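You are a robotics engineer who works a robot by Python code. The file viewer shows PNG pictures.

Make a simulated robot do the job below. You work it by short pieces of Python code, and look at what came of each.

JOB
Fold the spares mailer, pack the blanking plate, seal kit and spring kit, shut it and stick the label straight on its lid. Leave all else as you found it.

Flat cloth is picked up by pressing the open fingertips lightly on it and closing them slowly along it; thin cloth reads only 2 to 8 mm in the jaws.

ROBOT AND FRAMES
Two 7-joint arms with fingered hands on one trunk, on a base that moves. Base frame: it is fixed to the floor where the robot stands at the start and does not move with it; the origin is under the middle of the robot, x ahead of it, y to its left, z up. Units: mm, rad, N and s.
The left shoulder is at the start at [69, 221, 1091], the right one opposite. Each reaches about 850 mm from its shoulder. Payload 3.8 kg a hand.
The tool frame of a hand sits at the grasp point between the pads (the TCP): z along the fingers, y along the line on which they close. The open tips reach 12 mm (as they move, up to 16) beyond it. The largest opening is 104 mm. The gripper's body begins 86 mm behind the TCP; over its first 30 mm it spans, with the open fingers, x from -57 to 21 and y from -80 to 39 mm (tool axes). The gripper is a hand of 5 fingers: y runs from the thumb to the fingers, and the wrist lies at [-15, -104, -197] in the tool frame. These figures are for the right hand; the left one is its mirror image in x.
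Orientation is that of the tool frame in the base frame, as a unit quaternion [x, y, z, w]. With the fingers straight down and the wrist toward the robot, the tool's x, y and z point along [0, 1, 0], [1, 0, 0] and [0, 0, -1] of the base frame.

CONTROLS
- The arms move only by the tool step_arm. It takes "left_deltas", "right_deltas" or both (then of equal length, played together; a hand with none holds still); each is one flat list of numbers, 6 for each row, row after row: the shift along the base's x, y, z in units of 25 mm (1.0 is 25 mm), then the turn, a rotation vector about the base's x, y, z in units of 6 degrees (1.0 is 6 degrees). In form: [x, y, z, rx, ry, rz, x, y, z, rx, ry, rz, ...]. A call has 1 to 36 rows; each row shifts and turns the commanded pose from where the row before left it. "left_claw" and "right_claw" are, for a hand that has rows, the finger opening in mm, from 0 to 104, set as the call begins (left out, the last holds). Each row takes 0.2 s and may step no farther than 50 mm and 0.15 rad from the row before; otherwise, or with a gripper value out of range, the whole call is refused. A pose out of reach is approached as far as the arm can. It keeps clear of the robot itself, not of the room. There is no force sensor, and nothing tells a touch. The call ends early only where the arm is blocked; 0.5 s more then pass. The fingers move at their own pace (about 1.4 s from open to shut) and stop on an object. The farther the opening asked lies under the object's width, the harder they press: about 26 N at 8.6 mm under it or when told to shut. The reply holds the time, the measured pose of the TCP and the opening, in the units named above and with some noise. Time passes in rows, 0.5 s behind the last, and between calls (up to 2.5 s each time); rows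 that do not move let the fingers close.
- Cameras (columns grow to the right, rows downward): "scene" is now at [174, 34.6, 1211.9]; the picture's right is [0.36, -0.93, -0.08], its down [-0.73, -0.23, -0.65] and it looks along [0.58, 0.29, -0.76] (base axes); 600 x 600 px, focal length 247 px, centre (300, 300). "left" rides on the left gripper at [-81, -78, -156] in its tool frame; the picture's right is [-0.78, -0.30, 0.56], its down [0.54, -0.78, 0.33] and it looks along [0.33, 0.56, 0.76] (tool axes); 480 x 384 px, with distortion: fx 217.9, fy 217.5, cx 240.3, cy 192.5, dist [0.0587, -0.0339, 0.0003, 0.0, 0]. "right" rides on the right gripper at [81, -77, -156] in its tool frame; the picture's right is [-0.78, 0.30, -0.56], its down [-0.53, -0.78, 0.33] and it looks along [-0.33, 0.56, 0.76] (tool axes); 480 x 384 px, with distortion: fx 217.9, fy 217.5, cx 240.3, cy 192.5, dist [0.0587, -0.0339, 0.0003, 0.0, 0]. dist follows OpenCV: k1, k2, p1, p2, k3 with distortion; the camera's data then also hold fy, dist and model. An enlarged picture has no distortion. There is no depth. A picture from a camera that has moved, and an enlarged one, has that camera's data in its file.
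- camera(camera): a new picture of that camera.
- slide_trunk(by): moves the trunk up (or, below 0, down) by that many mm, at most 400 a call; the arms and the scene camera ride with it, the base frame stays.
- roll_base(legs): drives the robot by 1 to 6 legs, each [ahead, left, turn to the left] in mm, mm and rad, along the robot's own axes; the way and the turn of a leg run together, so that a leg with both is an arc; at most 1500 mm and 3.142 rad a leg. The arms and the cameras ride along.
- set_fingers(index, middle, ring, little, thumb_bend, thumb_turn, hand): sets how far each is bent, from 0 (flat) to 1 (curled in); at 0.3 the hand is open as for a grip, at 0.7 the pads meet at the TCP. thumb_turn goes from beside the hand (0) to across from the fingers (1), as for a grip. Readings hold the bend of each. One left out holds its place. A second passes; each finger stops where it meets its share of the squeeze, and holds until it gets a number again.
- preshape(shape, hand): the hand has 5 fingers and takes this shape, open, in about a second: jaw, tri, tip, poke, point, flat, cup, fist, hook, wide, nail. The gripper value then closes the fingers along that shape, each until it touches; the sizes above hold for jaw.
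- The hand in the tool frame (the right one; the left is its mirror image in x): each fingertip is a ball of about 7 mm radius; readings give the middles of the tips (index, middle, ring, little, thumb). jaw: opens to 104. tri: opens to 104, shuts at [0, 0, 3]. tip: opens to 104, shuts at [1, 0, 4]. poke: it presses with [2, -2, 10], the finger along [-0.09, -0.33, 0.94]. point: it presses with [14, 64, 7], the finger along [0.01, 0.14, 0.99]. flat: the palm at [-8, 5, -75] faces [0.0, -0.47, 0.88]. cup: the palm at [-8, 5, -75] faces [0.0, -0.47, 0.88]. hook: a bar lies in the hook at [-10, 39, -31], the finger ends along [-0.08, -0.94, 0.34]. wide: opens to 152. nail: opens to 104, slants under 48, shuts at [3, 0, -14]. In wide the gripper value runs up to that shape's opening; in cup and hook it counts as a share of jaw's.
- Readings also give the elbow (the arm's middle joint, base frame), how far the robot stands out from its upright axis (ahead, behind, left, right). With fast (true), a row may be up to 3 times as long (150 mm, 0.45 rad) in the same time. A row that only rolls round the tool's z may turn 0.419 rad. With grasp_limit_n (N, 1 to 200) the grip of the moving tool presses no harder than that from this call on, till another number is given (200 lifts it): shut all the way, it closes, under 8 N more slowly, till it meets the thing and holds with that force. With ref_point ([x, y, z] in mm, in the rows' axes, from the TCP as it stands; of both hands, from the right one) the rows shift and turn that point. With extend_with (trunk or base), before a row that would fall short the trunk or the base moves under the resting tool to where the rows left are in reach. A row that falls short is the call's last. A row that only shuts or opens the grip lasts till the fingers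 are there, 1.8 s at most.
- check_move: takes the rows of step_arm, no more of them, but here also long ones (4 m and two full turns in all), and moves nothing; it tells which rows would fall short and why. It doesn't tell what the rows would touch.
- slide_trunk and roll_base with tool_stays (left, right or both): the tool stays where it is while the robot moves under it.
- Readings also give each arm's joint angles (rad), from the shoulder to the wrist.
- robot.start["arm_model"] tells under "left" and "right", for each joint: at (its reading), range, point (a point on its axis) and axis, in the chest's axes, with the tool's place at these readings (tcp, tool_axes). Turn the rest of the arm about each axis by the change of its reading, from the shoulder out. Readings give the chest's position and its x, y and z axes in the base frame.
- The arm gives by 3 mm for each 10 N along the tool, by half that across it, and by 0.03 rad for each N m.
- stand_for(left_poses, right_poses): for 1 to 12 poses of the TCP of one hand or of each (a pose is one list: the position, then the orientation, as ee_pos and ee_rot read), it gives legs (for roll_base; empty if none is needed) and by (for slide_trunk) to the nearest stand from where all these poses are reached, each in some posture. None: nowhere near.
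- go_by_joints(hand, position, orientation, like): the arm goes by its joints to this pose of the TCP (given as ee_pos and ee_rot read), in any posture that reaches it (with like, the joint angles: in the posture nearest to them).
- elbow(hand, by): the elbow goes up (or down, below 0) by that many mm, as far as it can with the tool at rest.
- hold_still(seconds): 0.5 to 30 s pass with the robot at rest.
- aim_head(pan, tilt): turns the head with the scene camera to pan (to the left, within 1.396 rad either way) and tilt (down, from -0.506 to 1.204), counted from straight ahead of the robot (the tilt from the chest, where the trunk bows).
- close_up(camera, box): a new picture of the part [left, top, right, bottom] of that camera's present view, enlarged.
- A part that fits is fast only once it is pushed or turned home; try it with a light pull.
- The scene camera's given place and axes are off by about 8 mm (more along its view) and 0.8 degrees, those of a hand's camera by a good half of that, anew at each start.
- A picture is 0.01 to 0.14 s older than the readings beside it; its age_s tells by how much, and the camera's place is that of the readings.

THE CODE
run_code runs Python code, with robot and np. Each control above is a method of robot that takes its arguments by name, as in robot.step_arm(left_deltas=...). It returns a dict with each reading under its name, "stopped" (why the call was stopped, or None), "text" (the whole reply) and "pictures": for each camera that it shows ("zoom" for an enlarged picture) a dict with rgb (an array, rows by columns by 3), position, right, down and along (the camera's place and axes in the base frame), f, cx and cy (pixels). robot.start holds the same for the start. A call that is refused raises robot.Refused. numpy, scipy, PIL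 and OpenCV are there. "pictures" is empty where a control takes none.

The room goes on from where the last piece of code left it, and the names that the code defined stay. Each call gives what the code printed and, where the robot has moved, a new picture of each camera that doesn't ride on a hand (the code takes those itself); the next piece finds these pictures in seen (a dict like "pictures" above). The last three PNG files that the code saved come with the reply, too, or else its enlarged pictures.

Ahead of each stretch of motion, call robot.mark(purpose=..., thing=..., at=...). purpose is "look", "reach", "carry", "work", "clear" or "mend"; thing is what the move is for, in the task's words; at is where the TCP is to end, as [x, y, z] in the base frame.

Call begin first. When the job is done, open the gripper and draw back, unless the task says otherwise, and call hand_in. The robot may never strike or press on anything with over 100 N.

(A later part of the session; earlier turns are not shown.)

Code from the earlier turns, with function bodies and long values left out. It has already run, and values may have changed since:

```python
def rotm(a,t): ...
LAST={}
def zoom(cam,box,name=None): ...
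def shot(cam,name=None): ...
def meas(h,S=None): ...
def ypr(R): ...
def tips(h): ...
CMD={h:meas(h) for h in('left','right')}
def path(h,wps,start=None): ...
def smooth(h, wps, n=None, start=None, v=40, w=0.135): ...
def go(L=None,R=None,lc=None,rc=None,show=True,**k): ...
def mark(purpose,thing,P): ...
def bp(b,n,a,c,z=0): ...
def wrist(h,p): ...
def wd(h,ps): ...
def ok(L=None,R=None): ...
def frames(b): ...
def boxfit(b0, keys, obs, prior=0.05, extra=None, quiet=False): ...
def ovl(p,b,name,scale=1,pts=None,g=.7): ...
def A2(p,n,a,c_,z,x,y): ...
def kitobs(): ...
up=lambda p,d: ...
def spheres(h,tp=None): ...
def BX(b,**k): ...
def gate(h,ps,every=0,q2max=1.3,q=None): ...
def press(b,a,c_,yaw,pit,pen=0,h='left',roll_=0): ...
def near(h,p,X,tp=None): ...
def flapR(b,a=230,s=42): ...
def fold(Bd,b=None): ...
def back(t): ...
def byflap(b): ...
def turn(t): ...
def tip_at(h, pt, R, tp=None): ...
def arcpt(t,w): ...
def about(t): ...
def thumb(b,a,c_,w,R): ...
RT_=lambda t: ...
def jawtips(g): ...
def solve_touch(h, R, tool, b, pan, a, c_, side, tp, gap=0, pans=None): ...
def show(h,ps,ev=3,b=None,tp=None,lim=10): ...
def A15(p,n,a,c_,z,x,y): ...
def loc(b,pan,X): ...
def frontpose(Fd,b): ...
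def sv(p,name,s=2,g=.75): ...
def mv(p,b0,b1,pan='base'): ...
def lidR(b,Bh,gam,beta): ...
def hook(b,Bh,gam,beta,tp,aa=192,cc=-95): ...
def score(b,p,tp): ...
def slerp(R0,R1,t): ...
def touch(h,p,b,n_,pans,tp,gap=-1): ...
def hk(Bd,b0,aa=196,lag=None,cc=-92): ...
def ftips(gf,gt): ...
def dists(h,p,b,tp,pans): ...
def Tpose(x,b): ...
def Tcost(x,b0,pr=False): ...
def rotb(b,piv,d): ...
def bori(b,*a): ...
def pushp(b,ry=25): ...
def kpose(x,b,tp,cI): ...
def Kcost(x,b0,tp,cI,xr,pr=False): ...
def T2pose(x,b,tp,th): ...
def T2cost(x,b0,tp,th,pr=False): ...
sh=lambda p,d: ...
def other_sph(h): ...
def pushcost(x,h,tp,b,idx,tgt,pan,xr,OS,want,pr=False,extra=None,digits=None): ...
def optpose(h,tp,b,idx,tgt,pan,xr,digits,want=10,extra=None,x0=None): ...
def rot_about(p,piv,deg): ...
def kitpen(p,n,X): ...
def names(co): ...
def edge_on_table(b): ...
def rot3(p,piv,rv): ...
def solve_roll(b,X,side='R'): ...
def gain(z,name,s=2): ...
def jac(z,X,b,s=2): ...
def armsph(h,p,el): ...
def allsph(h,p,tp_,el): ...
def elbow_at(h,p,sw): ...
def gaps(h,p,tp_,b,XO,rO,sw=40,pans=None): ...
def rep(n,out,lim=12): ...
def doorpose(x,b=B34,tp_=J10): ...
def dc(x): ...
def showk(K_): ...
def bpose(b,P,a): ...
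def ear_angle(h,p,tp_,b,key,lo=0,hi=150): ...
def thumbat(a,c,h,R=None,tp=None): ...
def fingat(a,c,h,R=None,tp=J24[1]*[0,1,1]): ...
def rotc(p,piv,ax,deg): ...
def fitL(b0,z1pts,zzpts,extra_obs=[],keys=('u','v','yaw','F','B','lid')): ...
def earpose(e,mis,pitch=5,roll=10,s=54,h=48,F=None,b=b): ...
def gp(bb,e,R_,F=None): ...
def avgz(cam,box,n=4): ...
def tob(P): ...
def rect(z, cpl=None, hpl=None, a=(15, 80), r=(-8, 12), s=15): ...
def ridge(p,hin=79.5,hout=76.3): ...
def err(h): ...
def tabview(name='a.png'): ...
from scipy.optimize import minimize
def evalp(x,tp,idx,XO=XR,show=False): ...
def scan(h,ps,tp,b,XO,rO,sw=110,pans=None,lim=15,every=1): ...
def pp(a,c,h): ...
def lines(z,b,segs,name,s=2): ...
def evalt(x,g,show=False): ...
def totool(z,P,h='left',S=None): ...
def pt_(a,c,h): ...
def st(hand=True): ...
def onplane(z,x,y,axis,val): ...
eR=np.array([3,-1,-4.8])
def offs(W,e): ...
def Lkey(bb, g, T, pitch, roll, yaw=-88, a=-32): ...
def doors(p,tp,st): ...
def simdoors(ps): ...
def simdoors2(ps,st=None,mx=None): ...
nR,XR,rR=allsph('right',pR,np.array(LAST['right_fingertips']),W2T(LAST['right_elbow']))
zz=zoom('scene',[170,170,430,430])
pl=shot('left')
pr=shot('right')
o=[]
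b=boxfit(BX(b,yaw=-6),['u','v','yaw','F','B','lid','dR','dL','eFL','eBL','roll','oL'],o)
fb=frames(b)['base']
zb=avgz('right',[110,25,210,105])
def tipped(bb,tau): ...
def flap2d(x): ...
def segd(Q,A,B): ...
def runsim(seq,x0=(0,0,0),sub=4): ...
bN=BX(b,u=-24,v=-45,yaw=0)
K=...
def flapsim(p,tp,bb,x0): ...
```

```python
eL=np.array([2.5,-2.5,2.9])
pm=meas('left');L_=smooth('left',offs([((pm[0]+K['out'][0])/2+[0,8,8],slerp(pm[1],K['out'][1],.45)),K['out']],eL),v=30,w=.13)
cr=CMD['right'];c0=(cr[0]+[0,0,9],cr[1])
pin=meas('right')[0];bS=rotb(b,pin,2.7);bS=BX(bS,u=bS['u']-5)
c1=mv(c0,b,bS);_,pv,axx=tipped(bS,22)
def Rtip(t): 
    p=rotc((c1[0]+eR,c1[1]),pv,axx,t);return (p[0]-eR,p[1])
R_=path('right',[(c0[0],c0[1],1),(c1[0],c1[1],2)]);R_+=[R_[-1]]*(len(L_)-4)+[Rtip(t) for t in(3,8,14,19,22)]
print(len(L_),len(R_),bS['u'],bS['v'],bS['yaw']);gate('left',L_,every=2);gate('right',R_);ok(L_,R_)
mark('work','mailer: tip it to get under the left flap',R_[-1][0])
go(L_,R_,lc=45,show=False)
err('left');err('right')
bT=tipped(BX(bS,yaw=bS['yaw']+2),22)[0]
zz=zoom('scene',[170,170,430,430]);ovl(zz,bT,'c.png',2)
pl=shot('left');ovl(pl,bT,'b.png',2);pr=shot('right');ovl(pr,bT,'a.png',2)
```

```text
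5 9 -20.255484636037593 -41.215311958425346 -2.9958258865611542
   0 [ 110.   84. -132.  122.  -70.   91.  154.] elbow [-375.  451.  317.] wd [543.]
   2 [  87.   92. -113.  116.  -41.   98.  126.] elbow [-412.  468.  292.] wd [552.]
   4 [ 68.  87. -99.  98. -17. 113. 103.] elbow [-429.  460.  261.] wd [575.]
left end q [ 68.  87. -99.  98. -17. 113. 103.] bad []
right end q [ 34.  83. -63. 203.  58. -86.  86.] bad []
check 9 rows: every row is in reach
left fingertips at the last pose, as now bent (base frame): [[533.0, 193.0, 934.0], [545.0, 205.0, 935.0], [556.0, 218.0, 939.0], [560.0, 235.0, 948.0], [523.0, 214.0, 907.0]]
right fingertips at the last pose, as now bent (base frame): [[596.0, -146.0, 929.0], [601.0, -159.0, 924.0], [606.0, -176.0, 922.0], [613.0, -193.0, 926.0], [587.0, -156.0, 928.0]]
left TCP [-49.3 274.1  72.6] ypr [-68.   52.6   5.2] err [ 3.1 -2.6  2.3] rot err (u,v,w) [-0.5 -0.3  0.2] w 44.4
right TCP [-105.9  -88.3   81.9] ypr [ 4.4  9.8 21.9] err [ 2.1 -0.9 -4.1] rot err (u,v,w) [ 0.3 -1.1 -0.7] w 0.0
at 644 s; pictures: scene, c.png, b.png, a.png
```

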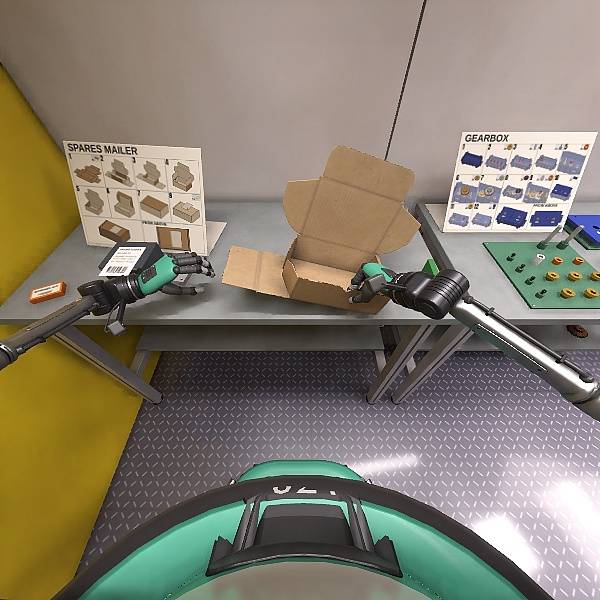

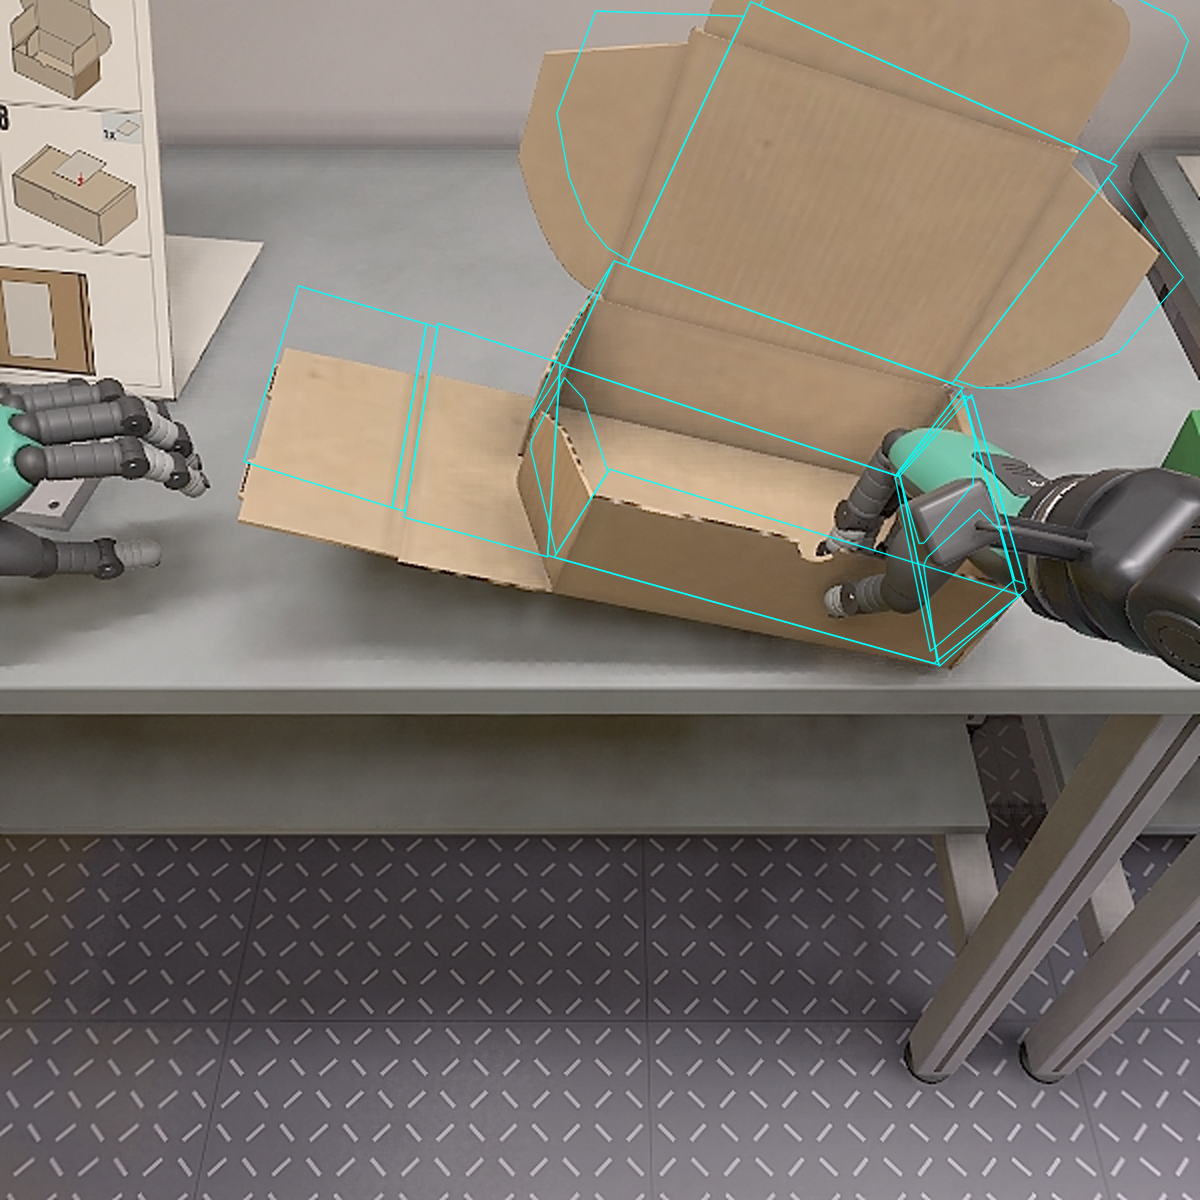

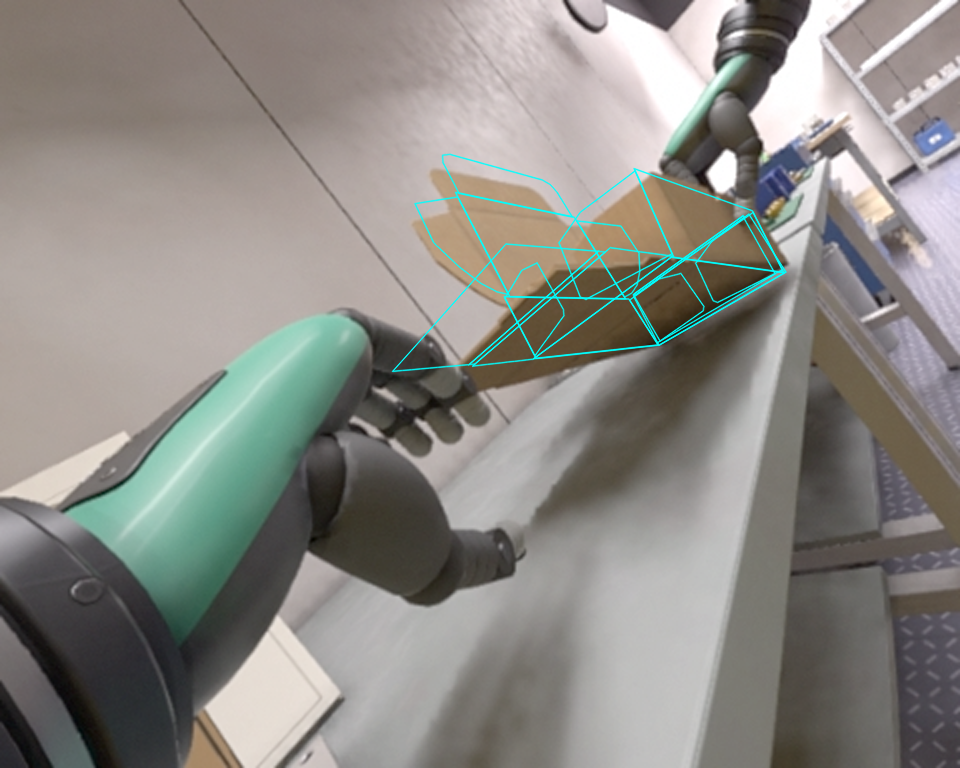

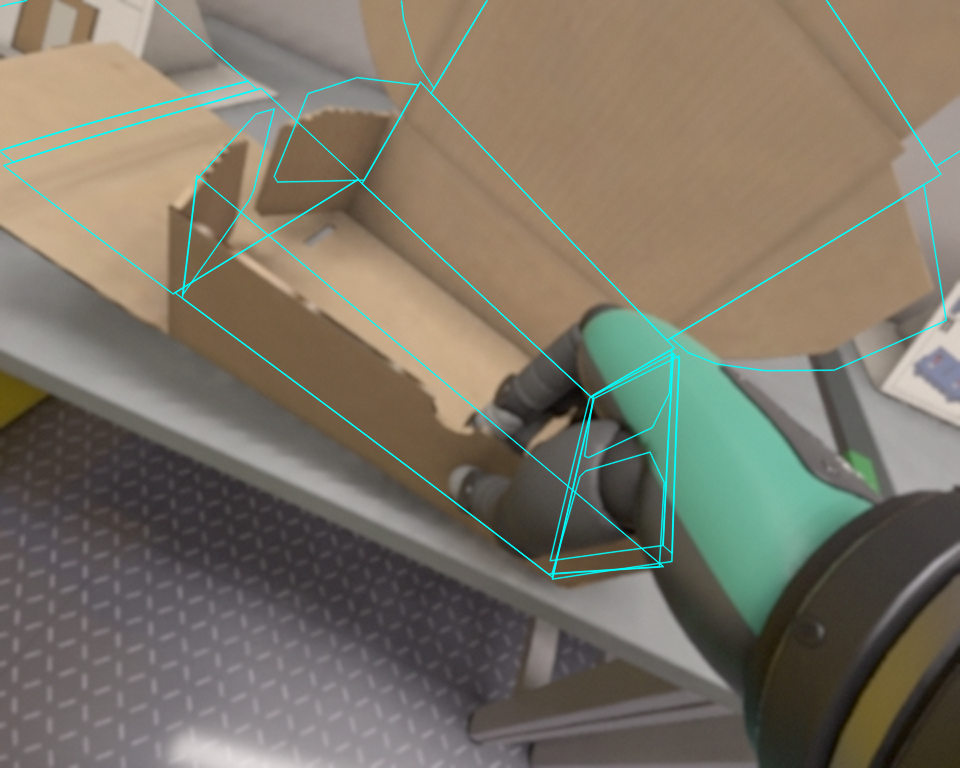

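```python
o=[]
A2(zz,'oL',-77,194.5,0,399,562);A2(zz,'iL',-70,274,0,238,521);A2(zz,'iL',70,274,0,285,349);A2(zz,'F',-79,115.5,0,553,591);A2(zz,'F',-149,115.5,0,593,496)
A2(zz,'dL',268,173.5,0,545,53);A2(zz,'dR',268,-173.5,0,1158,254);A2(zz,'lid',299,107.5,0,693,30);A2(zz,'lid',299,-107.5,0,1078,151);A2(zz,'oR',-77,-119,0,952,669);A2(zz,'B',149,115.5,0,592,295)
A2(pl,'F',-149,115.5,0,646,173);A2(pl,'iL',-70,274,0,583,268);A2(pl,'dL',268,173.5,0,413,223);A2(pl,'oR',-77,-119,0,787,264)
A2(pr,'F',-149,115.5,0,172,208);A2(pr,'eFL',-133,186.5,0,246,139);A2(pr,'eBL',133,186.5,0,283,126);A2(pr,'F',-79,115.5,0,169,335)
bT=boxfit(BX(bS,roll=15,w=32,yaw=0),['u','v','w','yaw','tilt','roll','F','B','oL','eFL','eBL'],o)
for k,a,c_ in(('iL',-70,274),('iL',70,274),('base',-76,119),('base',76,119),('base',-76,-119),('base',76,-119)): print(k,a,bp(bT,k,a,c_).round())
print(tips('left').round())
```

```text
{'u': -28.6, 'v': -49.8, 'w': 36.4, 'yaw': 1.4, 'tilt': 2.4, 'roll': 17.5, 'F': 86.4, 'B': 84.7, 'oL': -0.5, 'eFL': 72.3, 'eBL': 72.7}
res [ 0.5  0.5  0.1  2.6  0.7  0.3  0.2  1.5  0.3  1.   2.   2.  14.5  1.2  0.5  0.3  1.7  0.5  3.4]
iL -70 [-101.  210.  124.]
iL 70 [ 38. 214. 118.]
base -76 [-106.   62.   79.]
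base 76 [46. 66. 72.]
base -76 [-103. -165.    7.]
base 76 [  49. -161.    1.]
[[-46. 252.  93.]
 [-32. 260.  94.]
 [-17. 270.  98.]
 [ -8. 284. 107.]
 [-55. 289.  47.]]
at 644 s; pictures: none, as the robot has not moved
```

```python
bN=BX(b,u=-28,v=-46,yaw=1,roll=0,F=86,B=85,oL=0)
K.update(K0=Lkey(bN,45,(250,34),54,5,-78,a=-30),K0b=Lkey(bN,45,(214,44),55,6,-82))
eL=meas('left')[0]-CMD['left'][0]
L_=path('left',[(CMD['left'][0]+[0,-8,-8],CMD['left'][1],1)])
L_+=smooth('left',offs([K['K0']],eL),start=L_[-1],n=4);n1=len(L_)
L_+=smooth('left',offs([K['K0b']],eL),start=L_[-1],n=7)
R_=[Rtip(t) for t in(25,26.5)];R_+=[R_[-1]]*(n1-2)+[Rtip(t) for t in(24,19,14,9,4,0)]+[(c1[0]+[0,0,-10],c1[1])]
print(len(L_),len(R_),[wrist('left',p).round() for p in L_[::3]]);ok(L_,R_)
mark('work','mailer: raise the left side wall',K['K0b'][0])
go(L_,R_,show=False)
err('left');err('right')
bV=BX(bN,oL=46,sL=25,iL=24)
zz=zoom('scene',[170,170,430,430]);ovl(zz,bV,'c.png',2)
pl=shot('left');ovl(pl,bV,'b.png',2);pr=shot('right');ovl(pr,bV,'a.png',2)
```

```text
12 12 [array([-137.,  472.,  102.]), array([-120.,  423.,   94.]), array([-112.,  397.,   93.]), array([-108.,  382.,   96.])]
check 12 rows: every row is in reach
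left fingertips at the last pose, as now bent (base frame): [[561.0, 67.0, 944.0], [575.0, 76.0, 945.0], [588.0, 87.0, 949.0], [595.0, 103.0, 958.0], [550.0, 100.0, 896.0]]
right fingertips at the last pose, as now bent (base frame): [[589.0, -123.0, 886.0], [595.0, -136.0, 886.0], [601.0, -153.0, 890.0], [605.0, -167.0, 902.0], [580.0, -134.0, 886.0]]
left TCP [-64.1 152.3  72.7] ypr [-80.8  55.6   5.8] err [ 0.6 -2.4  3. ] rot err (u,v,w) [-0.6  0.   0.1] w 46.3
right TCP [-103.2  -60.9   43. ] ypr [7.4 6.7 0. ] err [ 3.5  1.  -1.3] rot err (u,v,w) [ 0.4 -1.7 -0.3] w 0.0
at 647 s; pictures: scene, c.png, b.png, a.png
```

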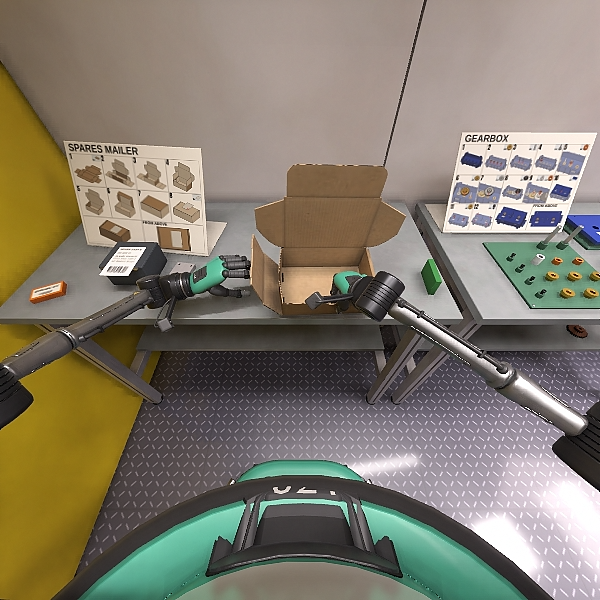

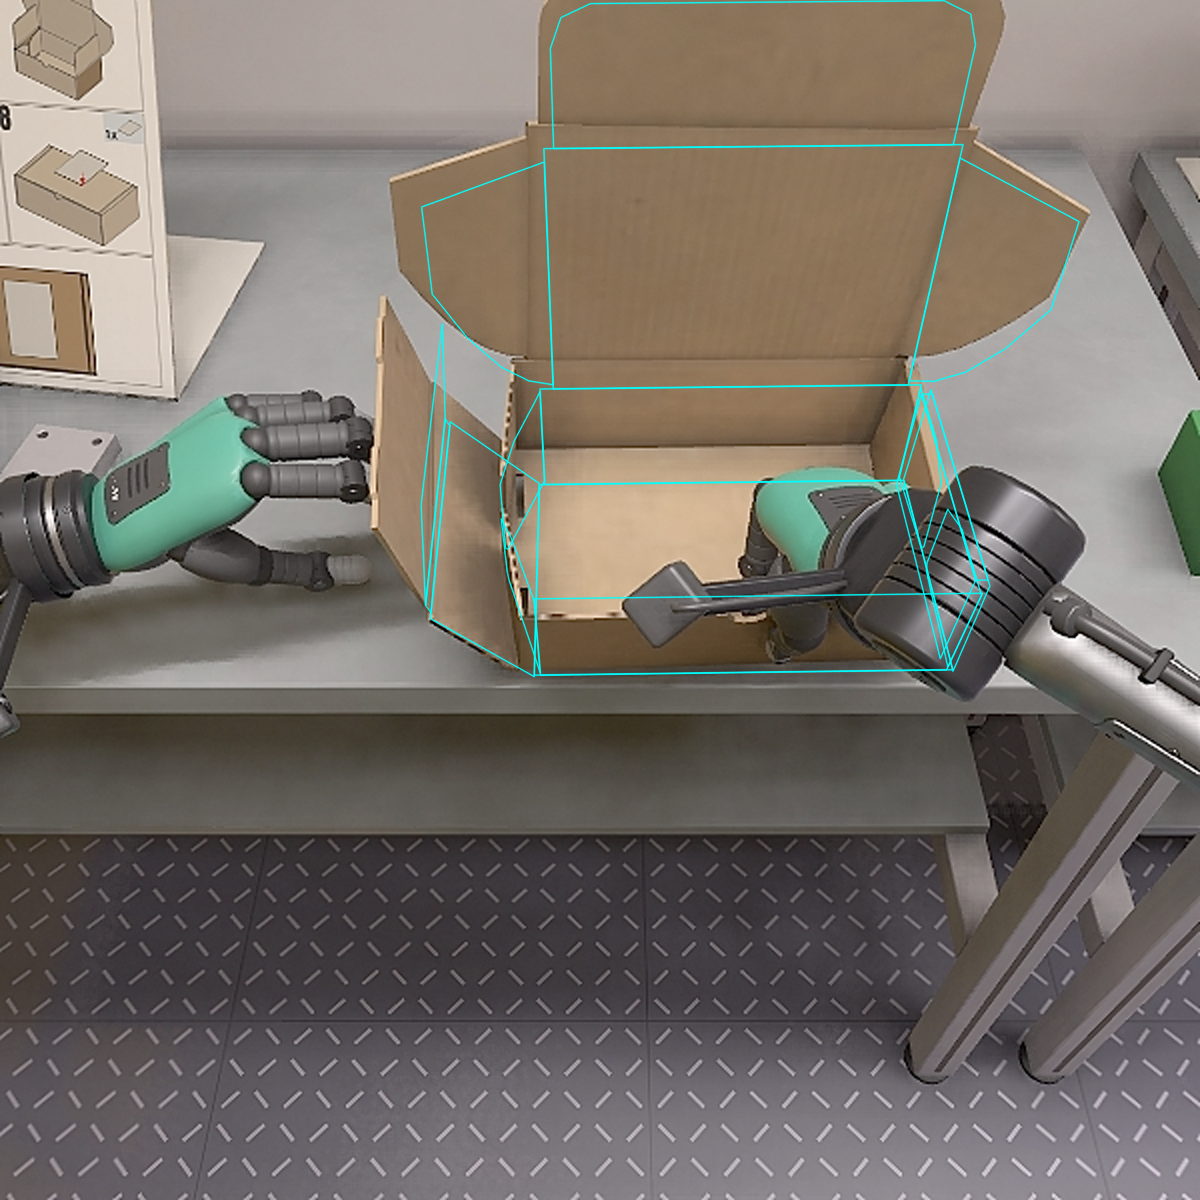

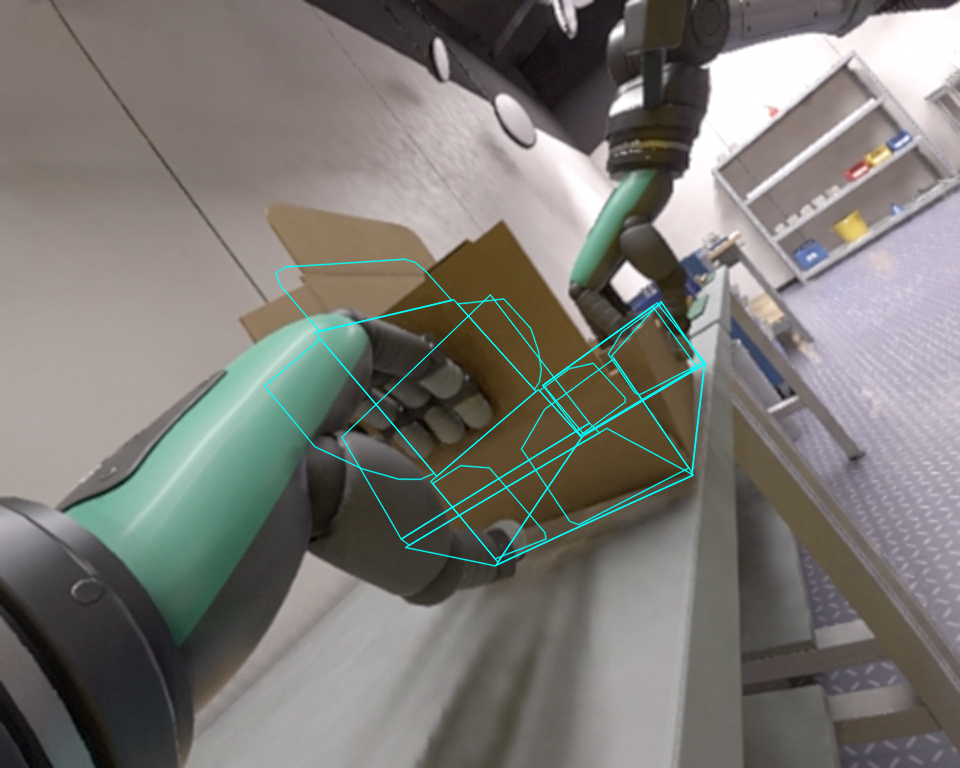

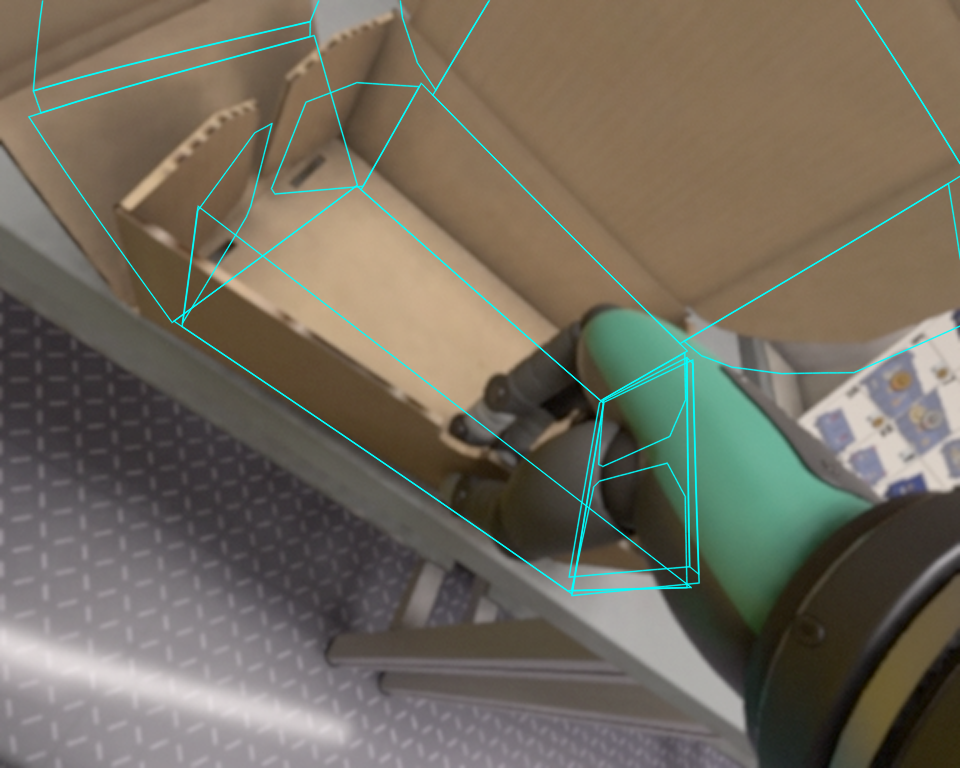

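```python
o=[]
A2(zz,'oL',-77,194.5,0,431,621);A2(zz,'iL',-70,274,0,373,527);A2(zz,'iL',70,274,0,385,297);A2(zz,'F',-149,115.5,0,521,617)
A2(zz,'dL',268,173.5,0,390,180);A2(zz,'dR',268,-173.5,0,1089,213);A2(zz,'lid',299,107.5,0,527,123);A2(zz,'lid',299,-107.5,0,979,128);A2(zz,'B',149,115.5,0,513,358);A2(zz,'B',77.4,-111,1.35,870,444)
A2(pl,'iL',-70,274,0,502,221);A2(pl,'dL',268,173.5,0,239,318)
A2(pr,'F',-149,115.5,0,119,205);A2(pr,'eFL',-133,186.5,0,255,101);A2(pr,'eBL',133,186.5,0,288,76);A2(pr,'B',149,115.5,0,396,14);A2(pr,'oL',-77,119,0,137,310)
bV=boxfit(BX(bN,oL=46,sL=15,iL=15,tilt=12,w=30),['u','v','w','yaw','tilt','roll','F','B','oL','sL','iL','eFL','eBL'],o)
for k,a,c_ in(('base',-76,119),('base',76,119),('base',-76,-119),('base',76,-119)): print(k,a,bp(bV,k,a,c_).round())
print(loc(bV,'iL',tips('left')).round());print(loc(bV,'F',tips('right')).round(),LAST['right_fingertips'])
ovl(zz,bV,'c.png',2);ovl(pr,bV,'a.png',2)
```

```text
{'u': -30.7, 'v': -32.4, 'w': 27.7, 'yaw': 2.8, 'tilt': -9.2, 'roll': 2.2, 'F': 85.1, 'B': 82.8, 'oL': 57.9, 'sL': 9.7, 'iL': 8.2, 'eFL': 81.4, 'eBL': 84.0}
res [ 1.5  1.2  2.8  3.4  1.5  1.7  1.4  4.2  5.4  5.5  2.   1.2  1.3  4.1  9.9 10.   3.5]
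base -76 [-111.   83.    8.]
base 76 [39. 90. 32.]
base -76 [ -98. -155.   -1.]
base 76 [  52. -147.   23.]
[[-16. 210.  -3.]
 [  1. 210.  -6.]
 [ 18. 210. -14.]
 [ 31. 218. -24.]
 [-22. 168. -51.]]
[[-111.  -18.   11.]
 [-112.  -34.   12.]
 [-115.  -52.   15.]
 [-128.  -65.   16.]
 [-114.  -24.   -1.]] [[5.6, 2.1, 4.0], [-10.4, 2.1, 3.4], [-28.4, 2.3, 0.4], [-41.6, 1.0, -12.3], [0.3, -11.0, 3.0]]
at 647 s; pictures: c.png, a.png
```

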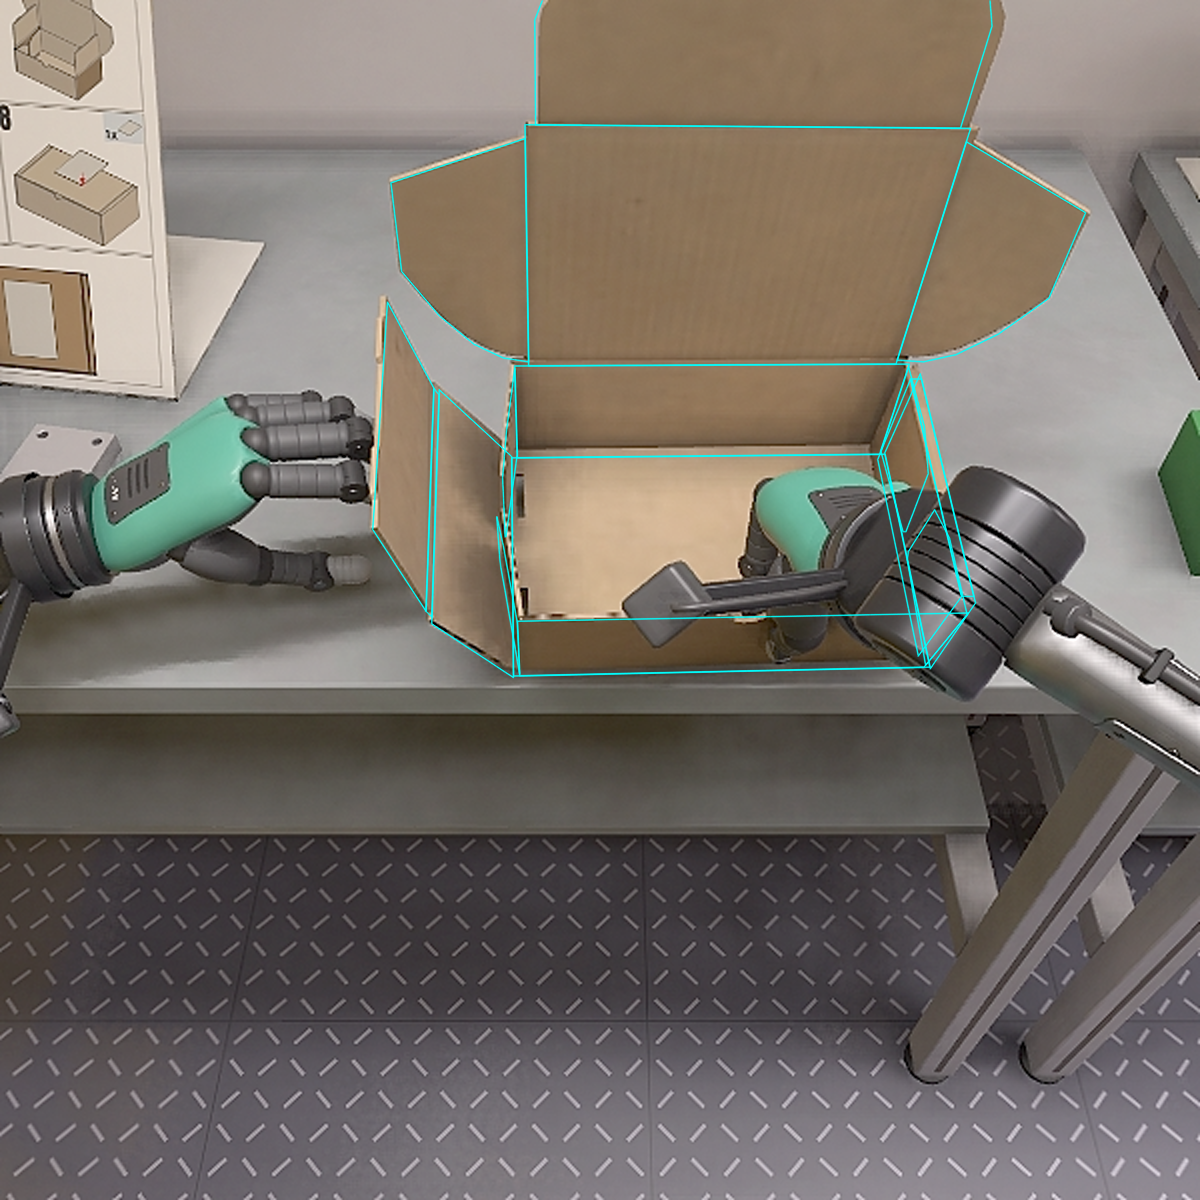

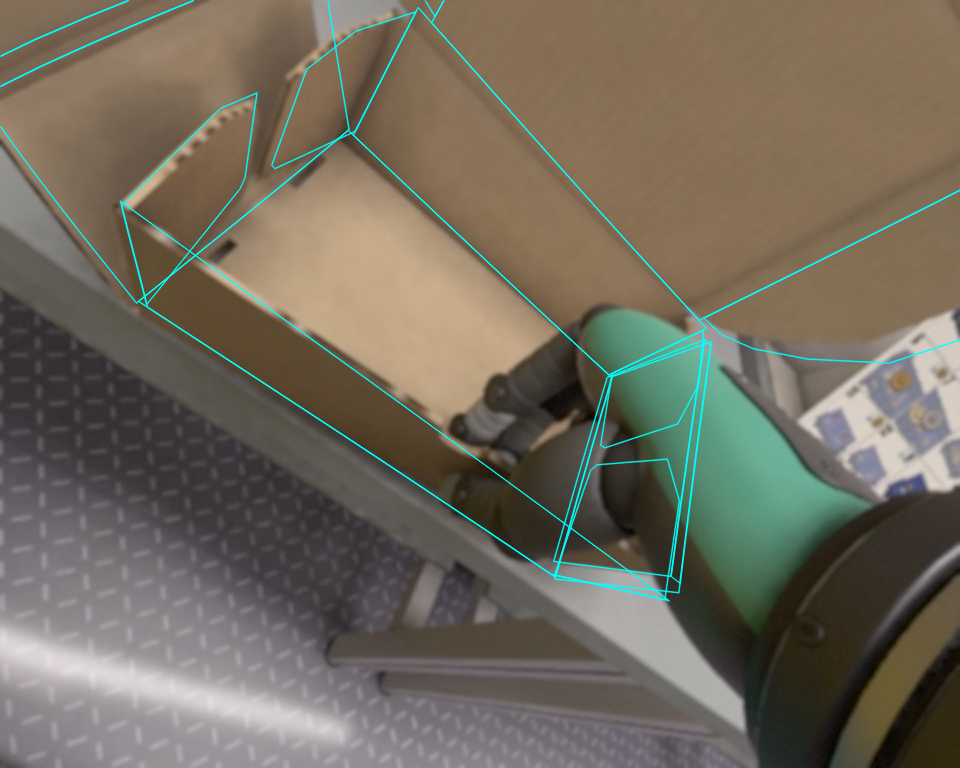

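```python
cr=CMD['right'];av=rotm([0,0,1],np.radians(2.5))@[1,0,0];cv=np.cross([0,0,1],av)
Rr=rotm(cv,np.radians(7))@cr[1];print(ypr(Rr))
R_=path('right',[(cr[0]+av*5+[0,0,-5],slerp(cr[1],Rr,.3),1),(cr[0]+av*18+[0,0,-5.5],Rr,3)])
cl_=CMD['left'];L_=path('left',[(cl_[0]-cv*14+[0,0,3],cl_[1],4)])
go(L_,R_,show=False)
err('left');err('right');print(LAST['right_fingertips'])
bV=BX(bN,oL=62,sL=12,iL=12,v=-34,yaw=2.5,F=91)
zz=zoom('scene',[170,170,430,430]);ovl(zz,bV,'c.png',2)
pl=shot('left');ovl(pl,bV,'b.png',2);pr=shot('right');ovl(pr,bV,'a.png',2)
```

```text
[ 7.7 -2.   0.5]
left TCP [-63.3 138.1  77.4] ypr [-80.9  55.5   6. ] err [ 0.9 -2.7  4.7] rot err (u,v,w) [-0.5 -0.1  0.2] w 45.3
right TCP [-87.1 -60.9  40.7] ypr [ 7.6 -0.2  0.7] err [1.6 0.2 1.9] rot err (u,v,w) [ 0.4 -1.8 -0.1] w 0.0
[[8.8, 2.3, 3.2], [-10.0, 0.1, 1.5], [-28.1, -0.5, -1.3], [-42.6, -0.6, -13.1], [1.4, -11.1, 2.4]]
at 648 s; pictures: scene, c.png, b.png, a.png
```

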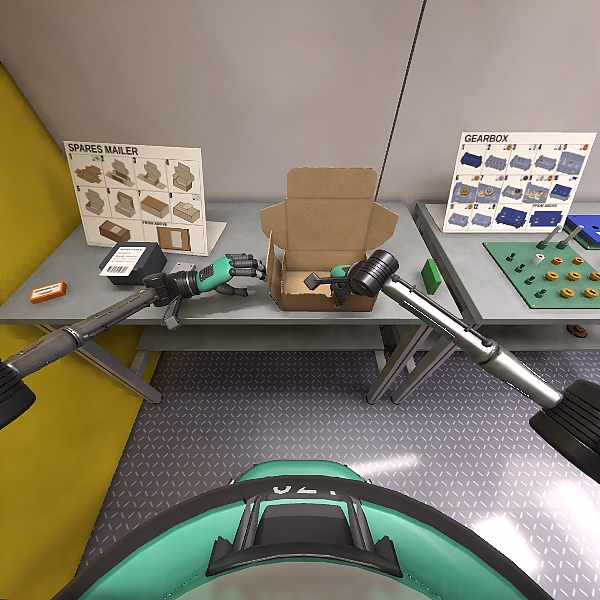

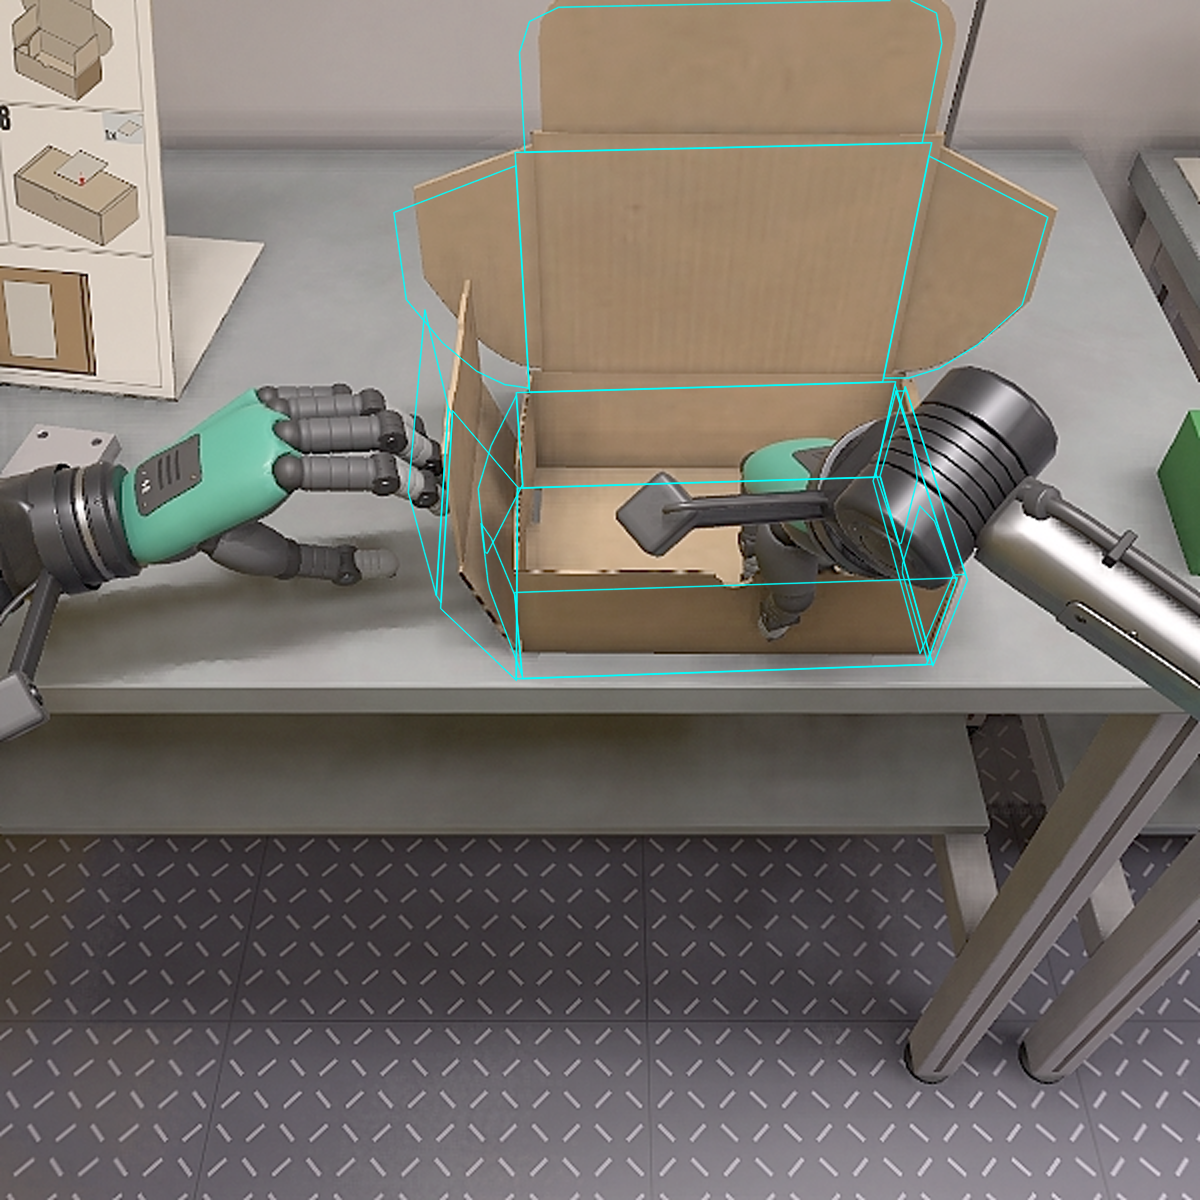

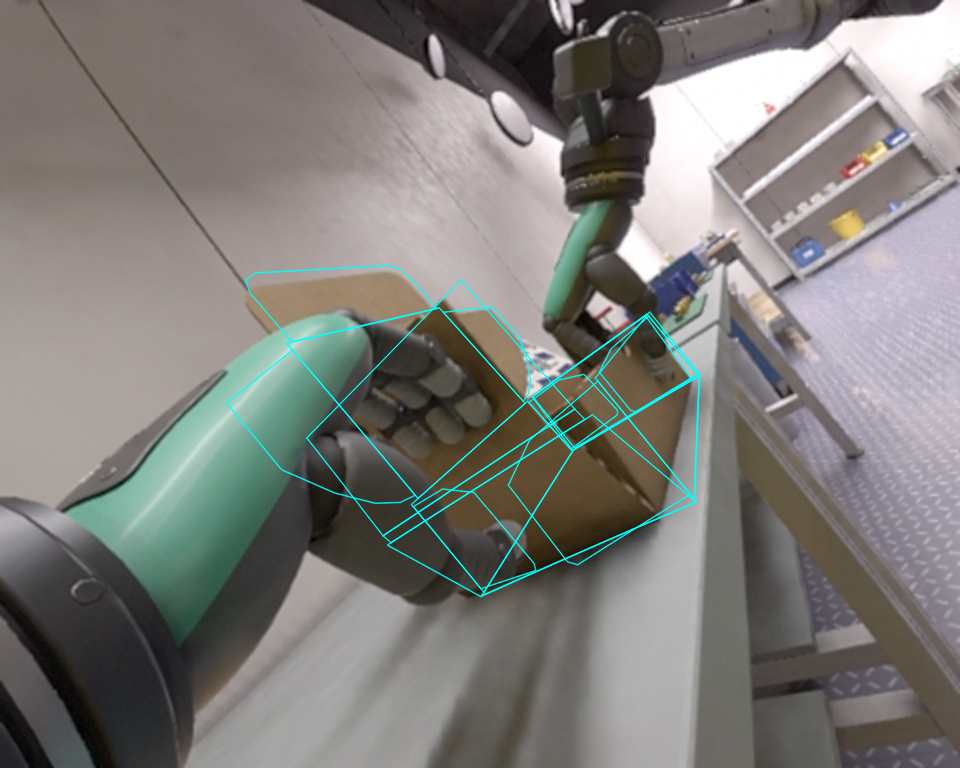

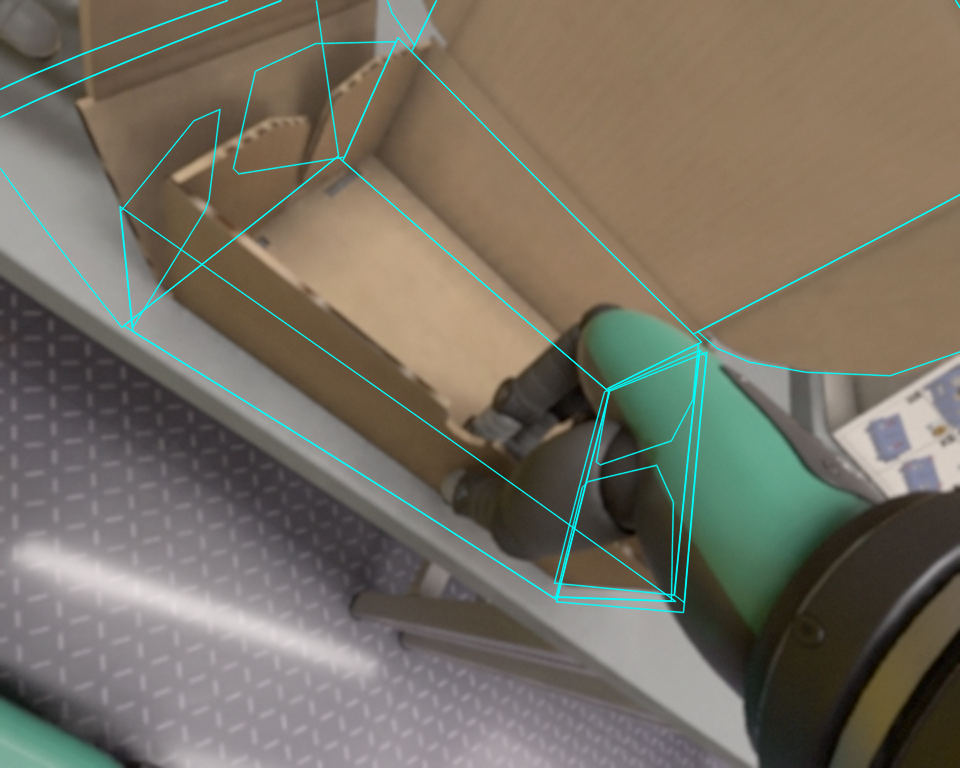

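```python
o=[]
A2(zz,'oL',-77,194.5,0,460,571);A2(zz,'iL',-70,274,0,446,470);A2(zz,'iL',70,274,0,469,282);A2(zz,'F',-149,115.5,0,517,571);A2(zz,'oL',-77,119,0,517,652);A2(zz,'oR',-77,-119,0,931,654)
A2(zz,'dL',268,173.5,0,415,187);A2(zz,'dR',268,-173.5,0,1056,209);A2(zz,'lid',299,107.5,0,532,132);A2(zz,'lid',299,-107.5,0,945,134);A2(zz,'B',149,115.5,0,531,374)
A2(pl,'iL',-70,274,0,440,306);A2(pl,'oL',-77,119,0,655,511)
A2(pr,'F',-149,115.5,0,172,177);A2(pr,'eFL',-133,186.5,0,307,119);A2(pr,'eBL',133,186.5,0,334,95);A2(pr,'B',149,115.5,0,434,43);A2(pr,'oL',-77,119,0,174,297);A2(pr,'oL',-77,194.5,0,78,103)
bV=boxfit(BX(bV,u=-15,yaw=0,oL=70,eFL=87,eBL=87),['u','v','w','yaw','tilt','roll','F','B','oL','sL','iL','eFL','eBL'],o)
for k,a,c_ in(('base',-76,119),('base',76,119),('base',-76,-119),('base',76,-119)): print(k,a,bp(bV,k,a,c_).round())
print(loc(bV,'iL',tips('left')).round());print(loc(bV,'base',tips('left')).round());print(loc(bV,'F',tips('right')).round())
ovl(zz,bV,'c.png',2);ovl(pr,bV,'a.png',2)
```

```text
{'u': -12.5, 'v': -38.1, 'w': 1.2, 'yaw': -0.4, 'tilt': 0.4, 'roll': 0.0, 'F': 87.3, 'B': 84.9, 'oL': 68.3, 'sL': -18.1, 'iL': 43.7, 'eFL': 86.7, 'eBL': 85.5}
res [1.4 9.2 0.9 0.9 1.5 1.1 0.2 1.1 1.3 1.2 0.8 1.1 2.8 2.7 1.1 1.8 2.  3.7 0.2]
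base -76 [-88.  81.   2.]
base 76 [64. 80.  1.]
base -76 [ -89. -157.    2.]
base 76 [  63. -158.    1.]
[[-55. 224.  -6.]
 [-38. 224.  -9.]
 [-22. 227. -17.]
 [-11. 234. -30.]
 [-55. 171. -38.]]
[[-55. 155.  98.]
 [-38. 159.  99.]
 [-22. 166. 102.]
 [-11. 178. 111.]
 [-55. 191.  48.]]
[[-111.  -14.    4.]
 [-113.  -33.    5.]
 [-115.  -51.    7.]
 [-127.  -66.    9.]
 [-112.  -23.   -8.]]
at 648 s; pictures: c.png, a.png
```

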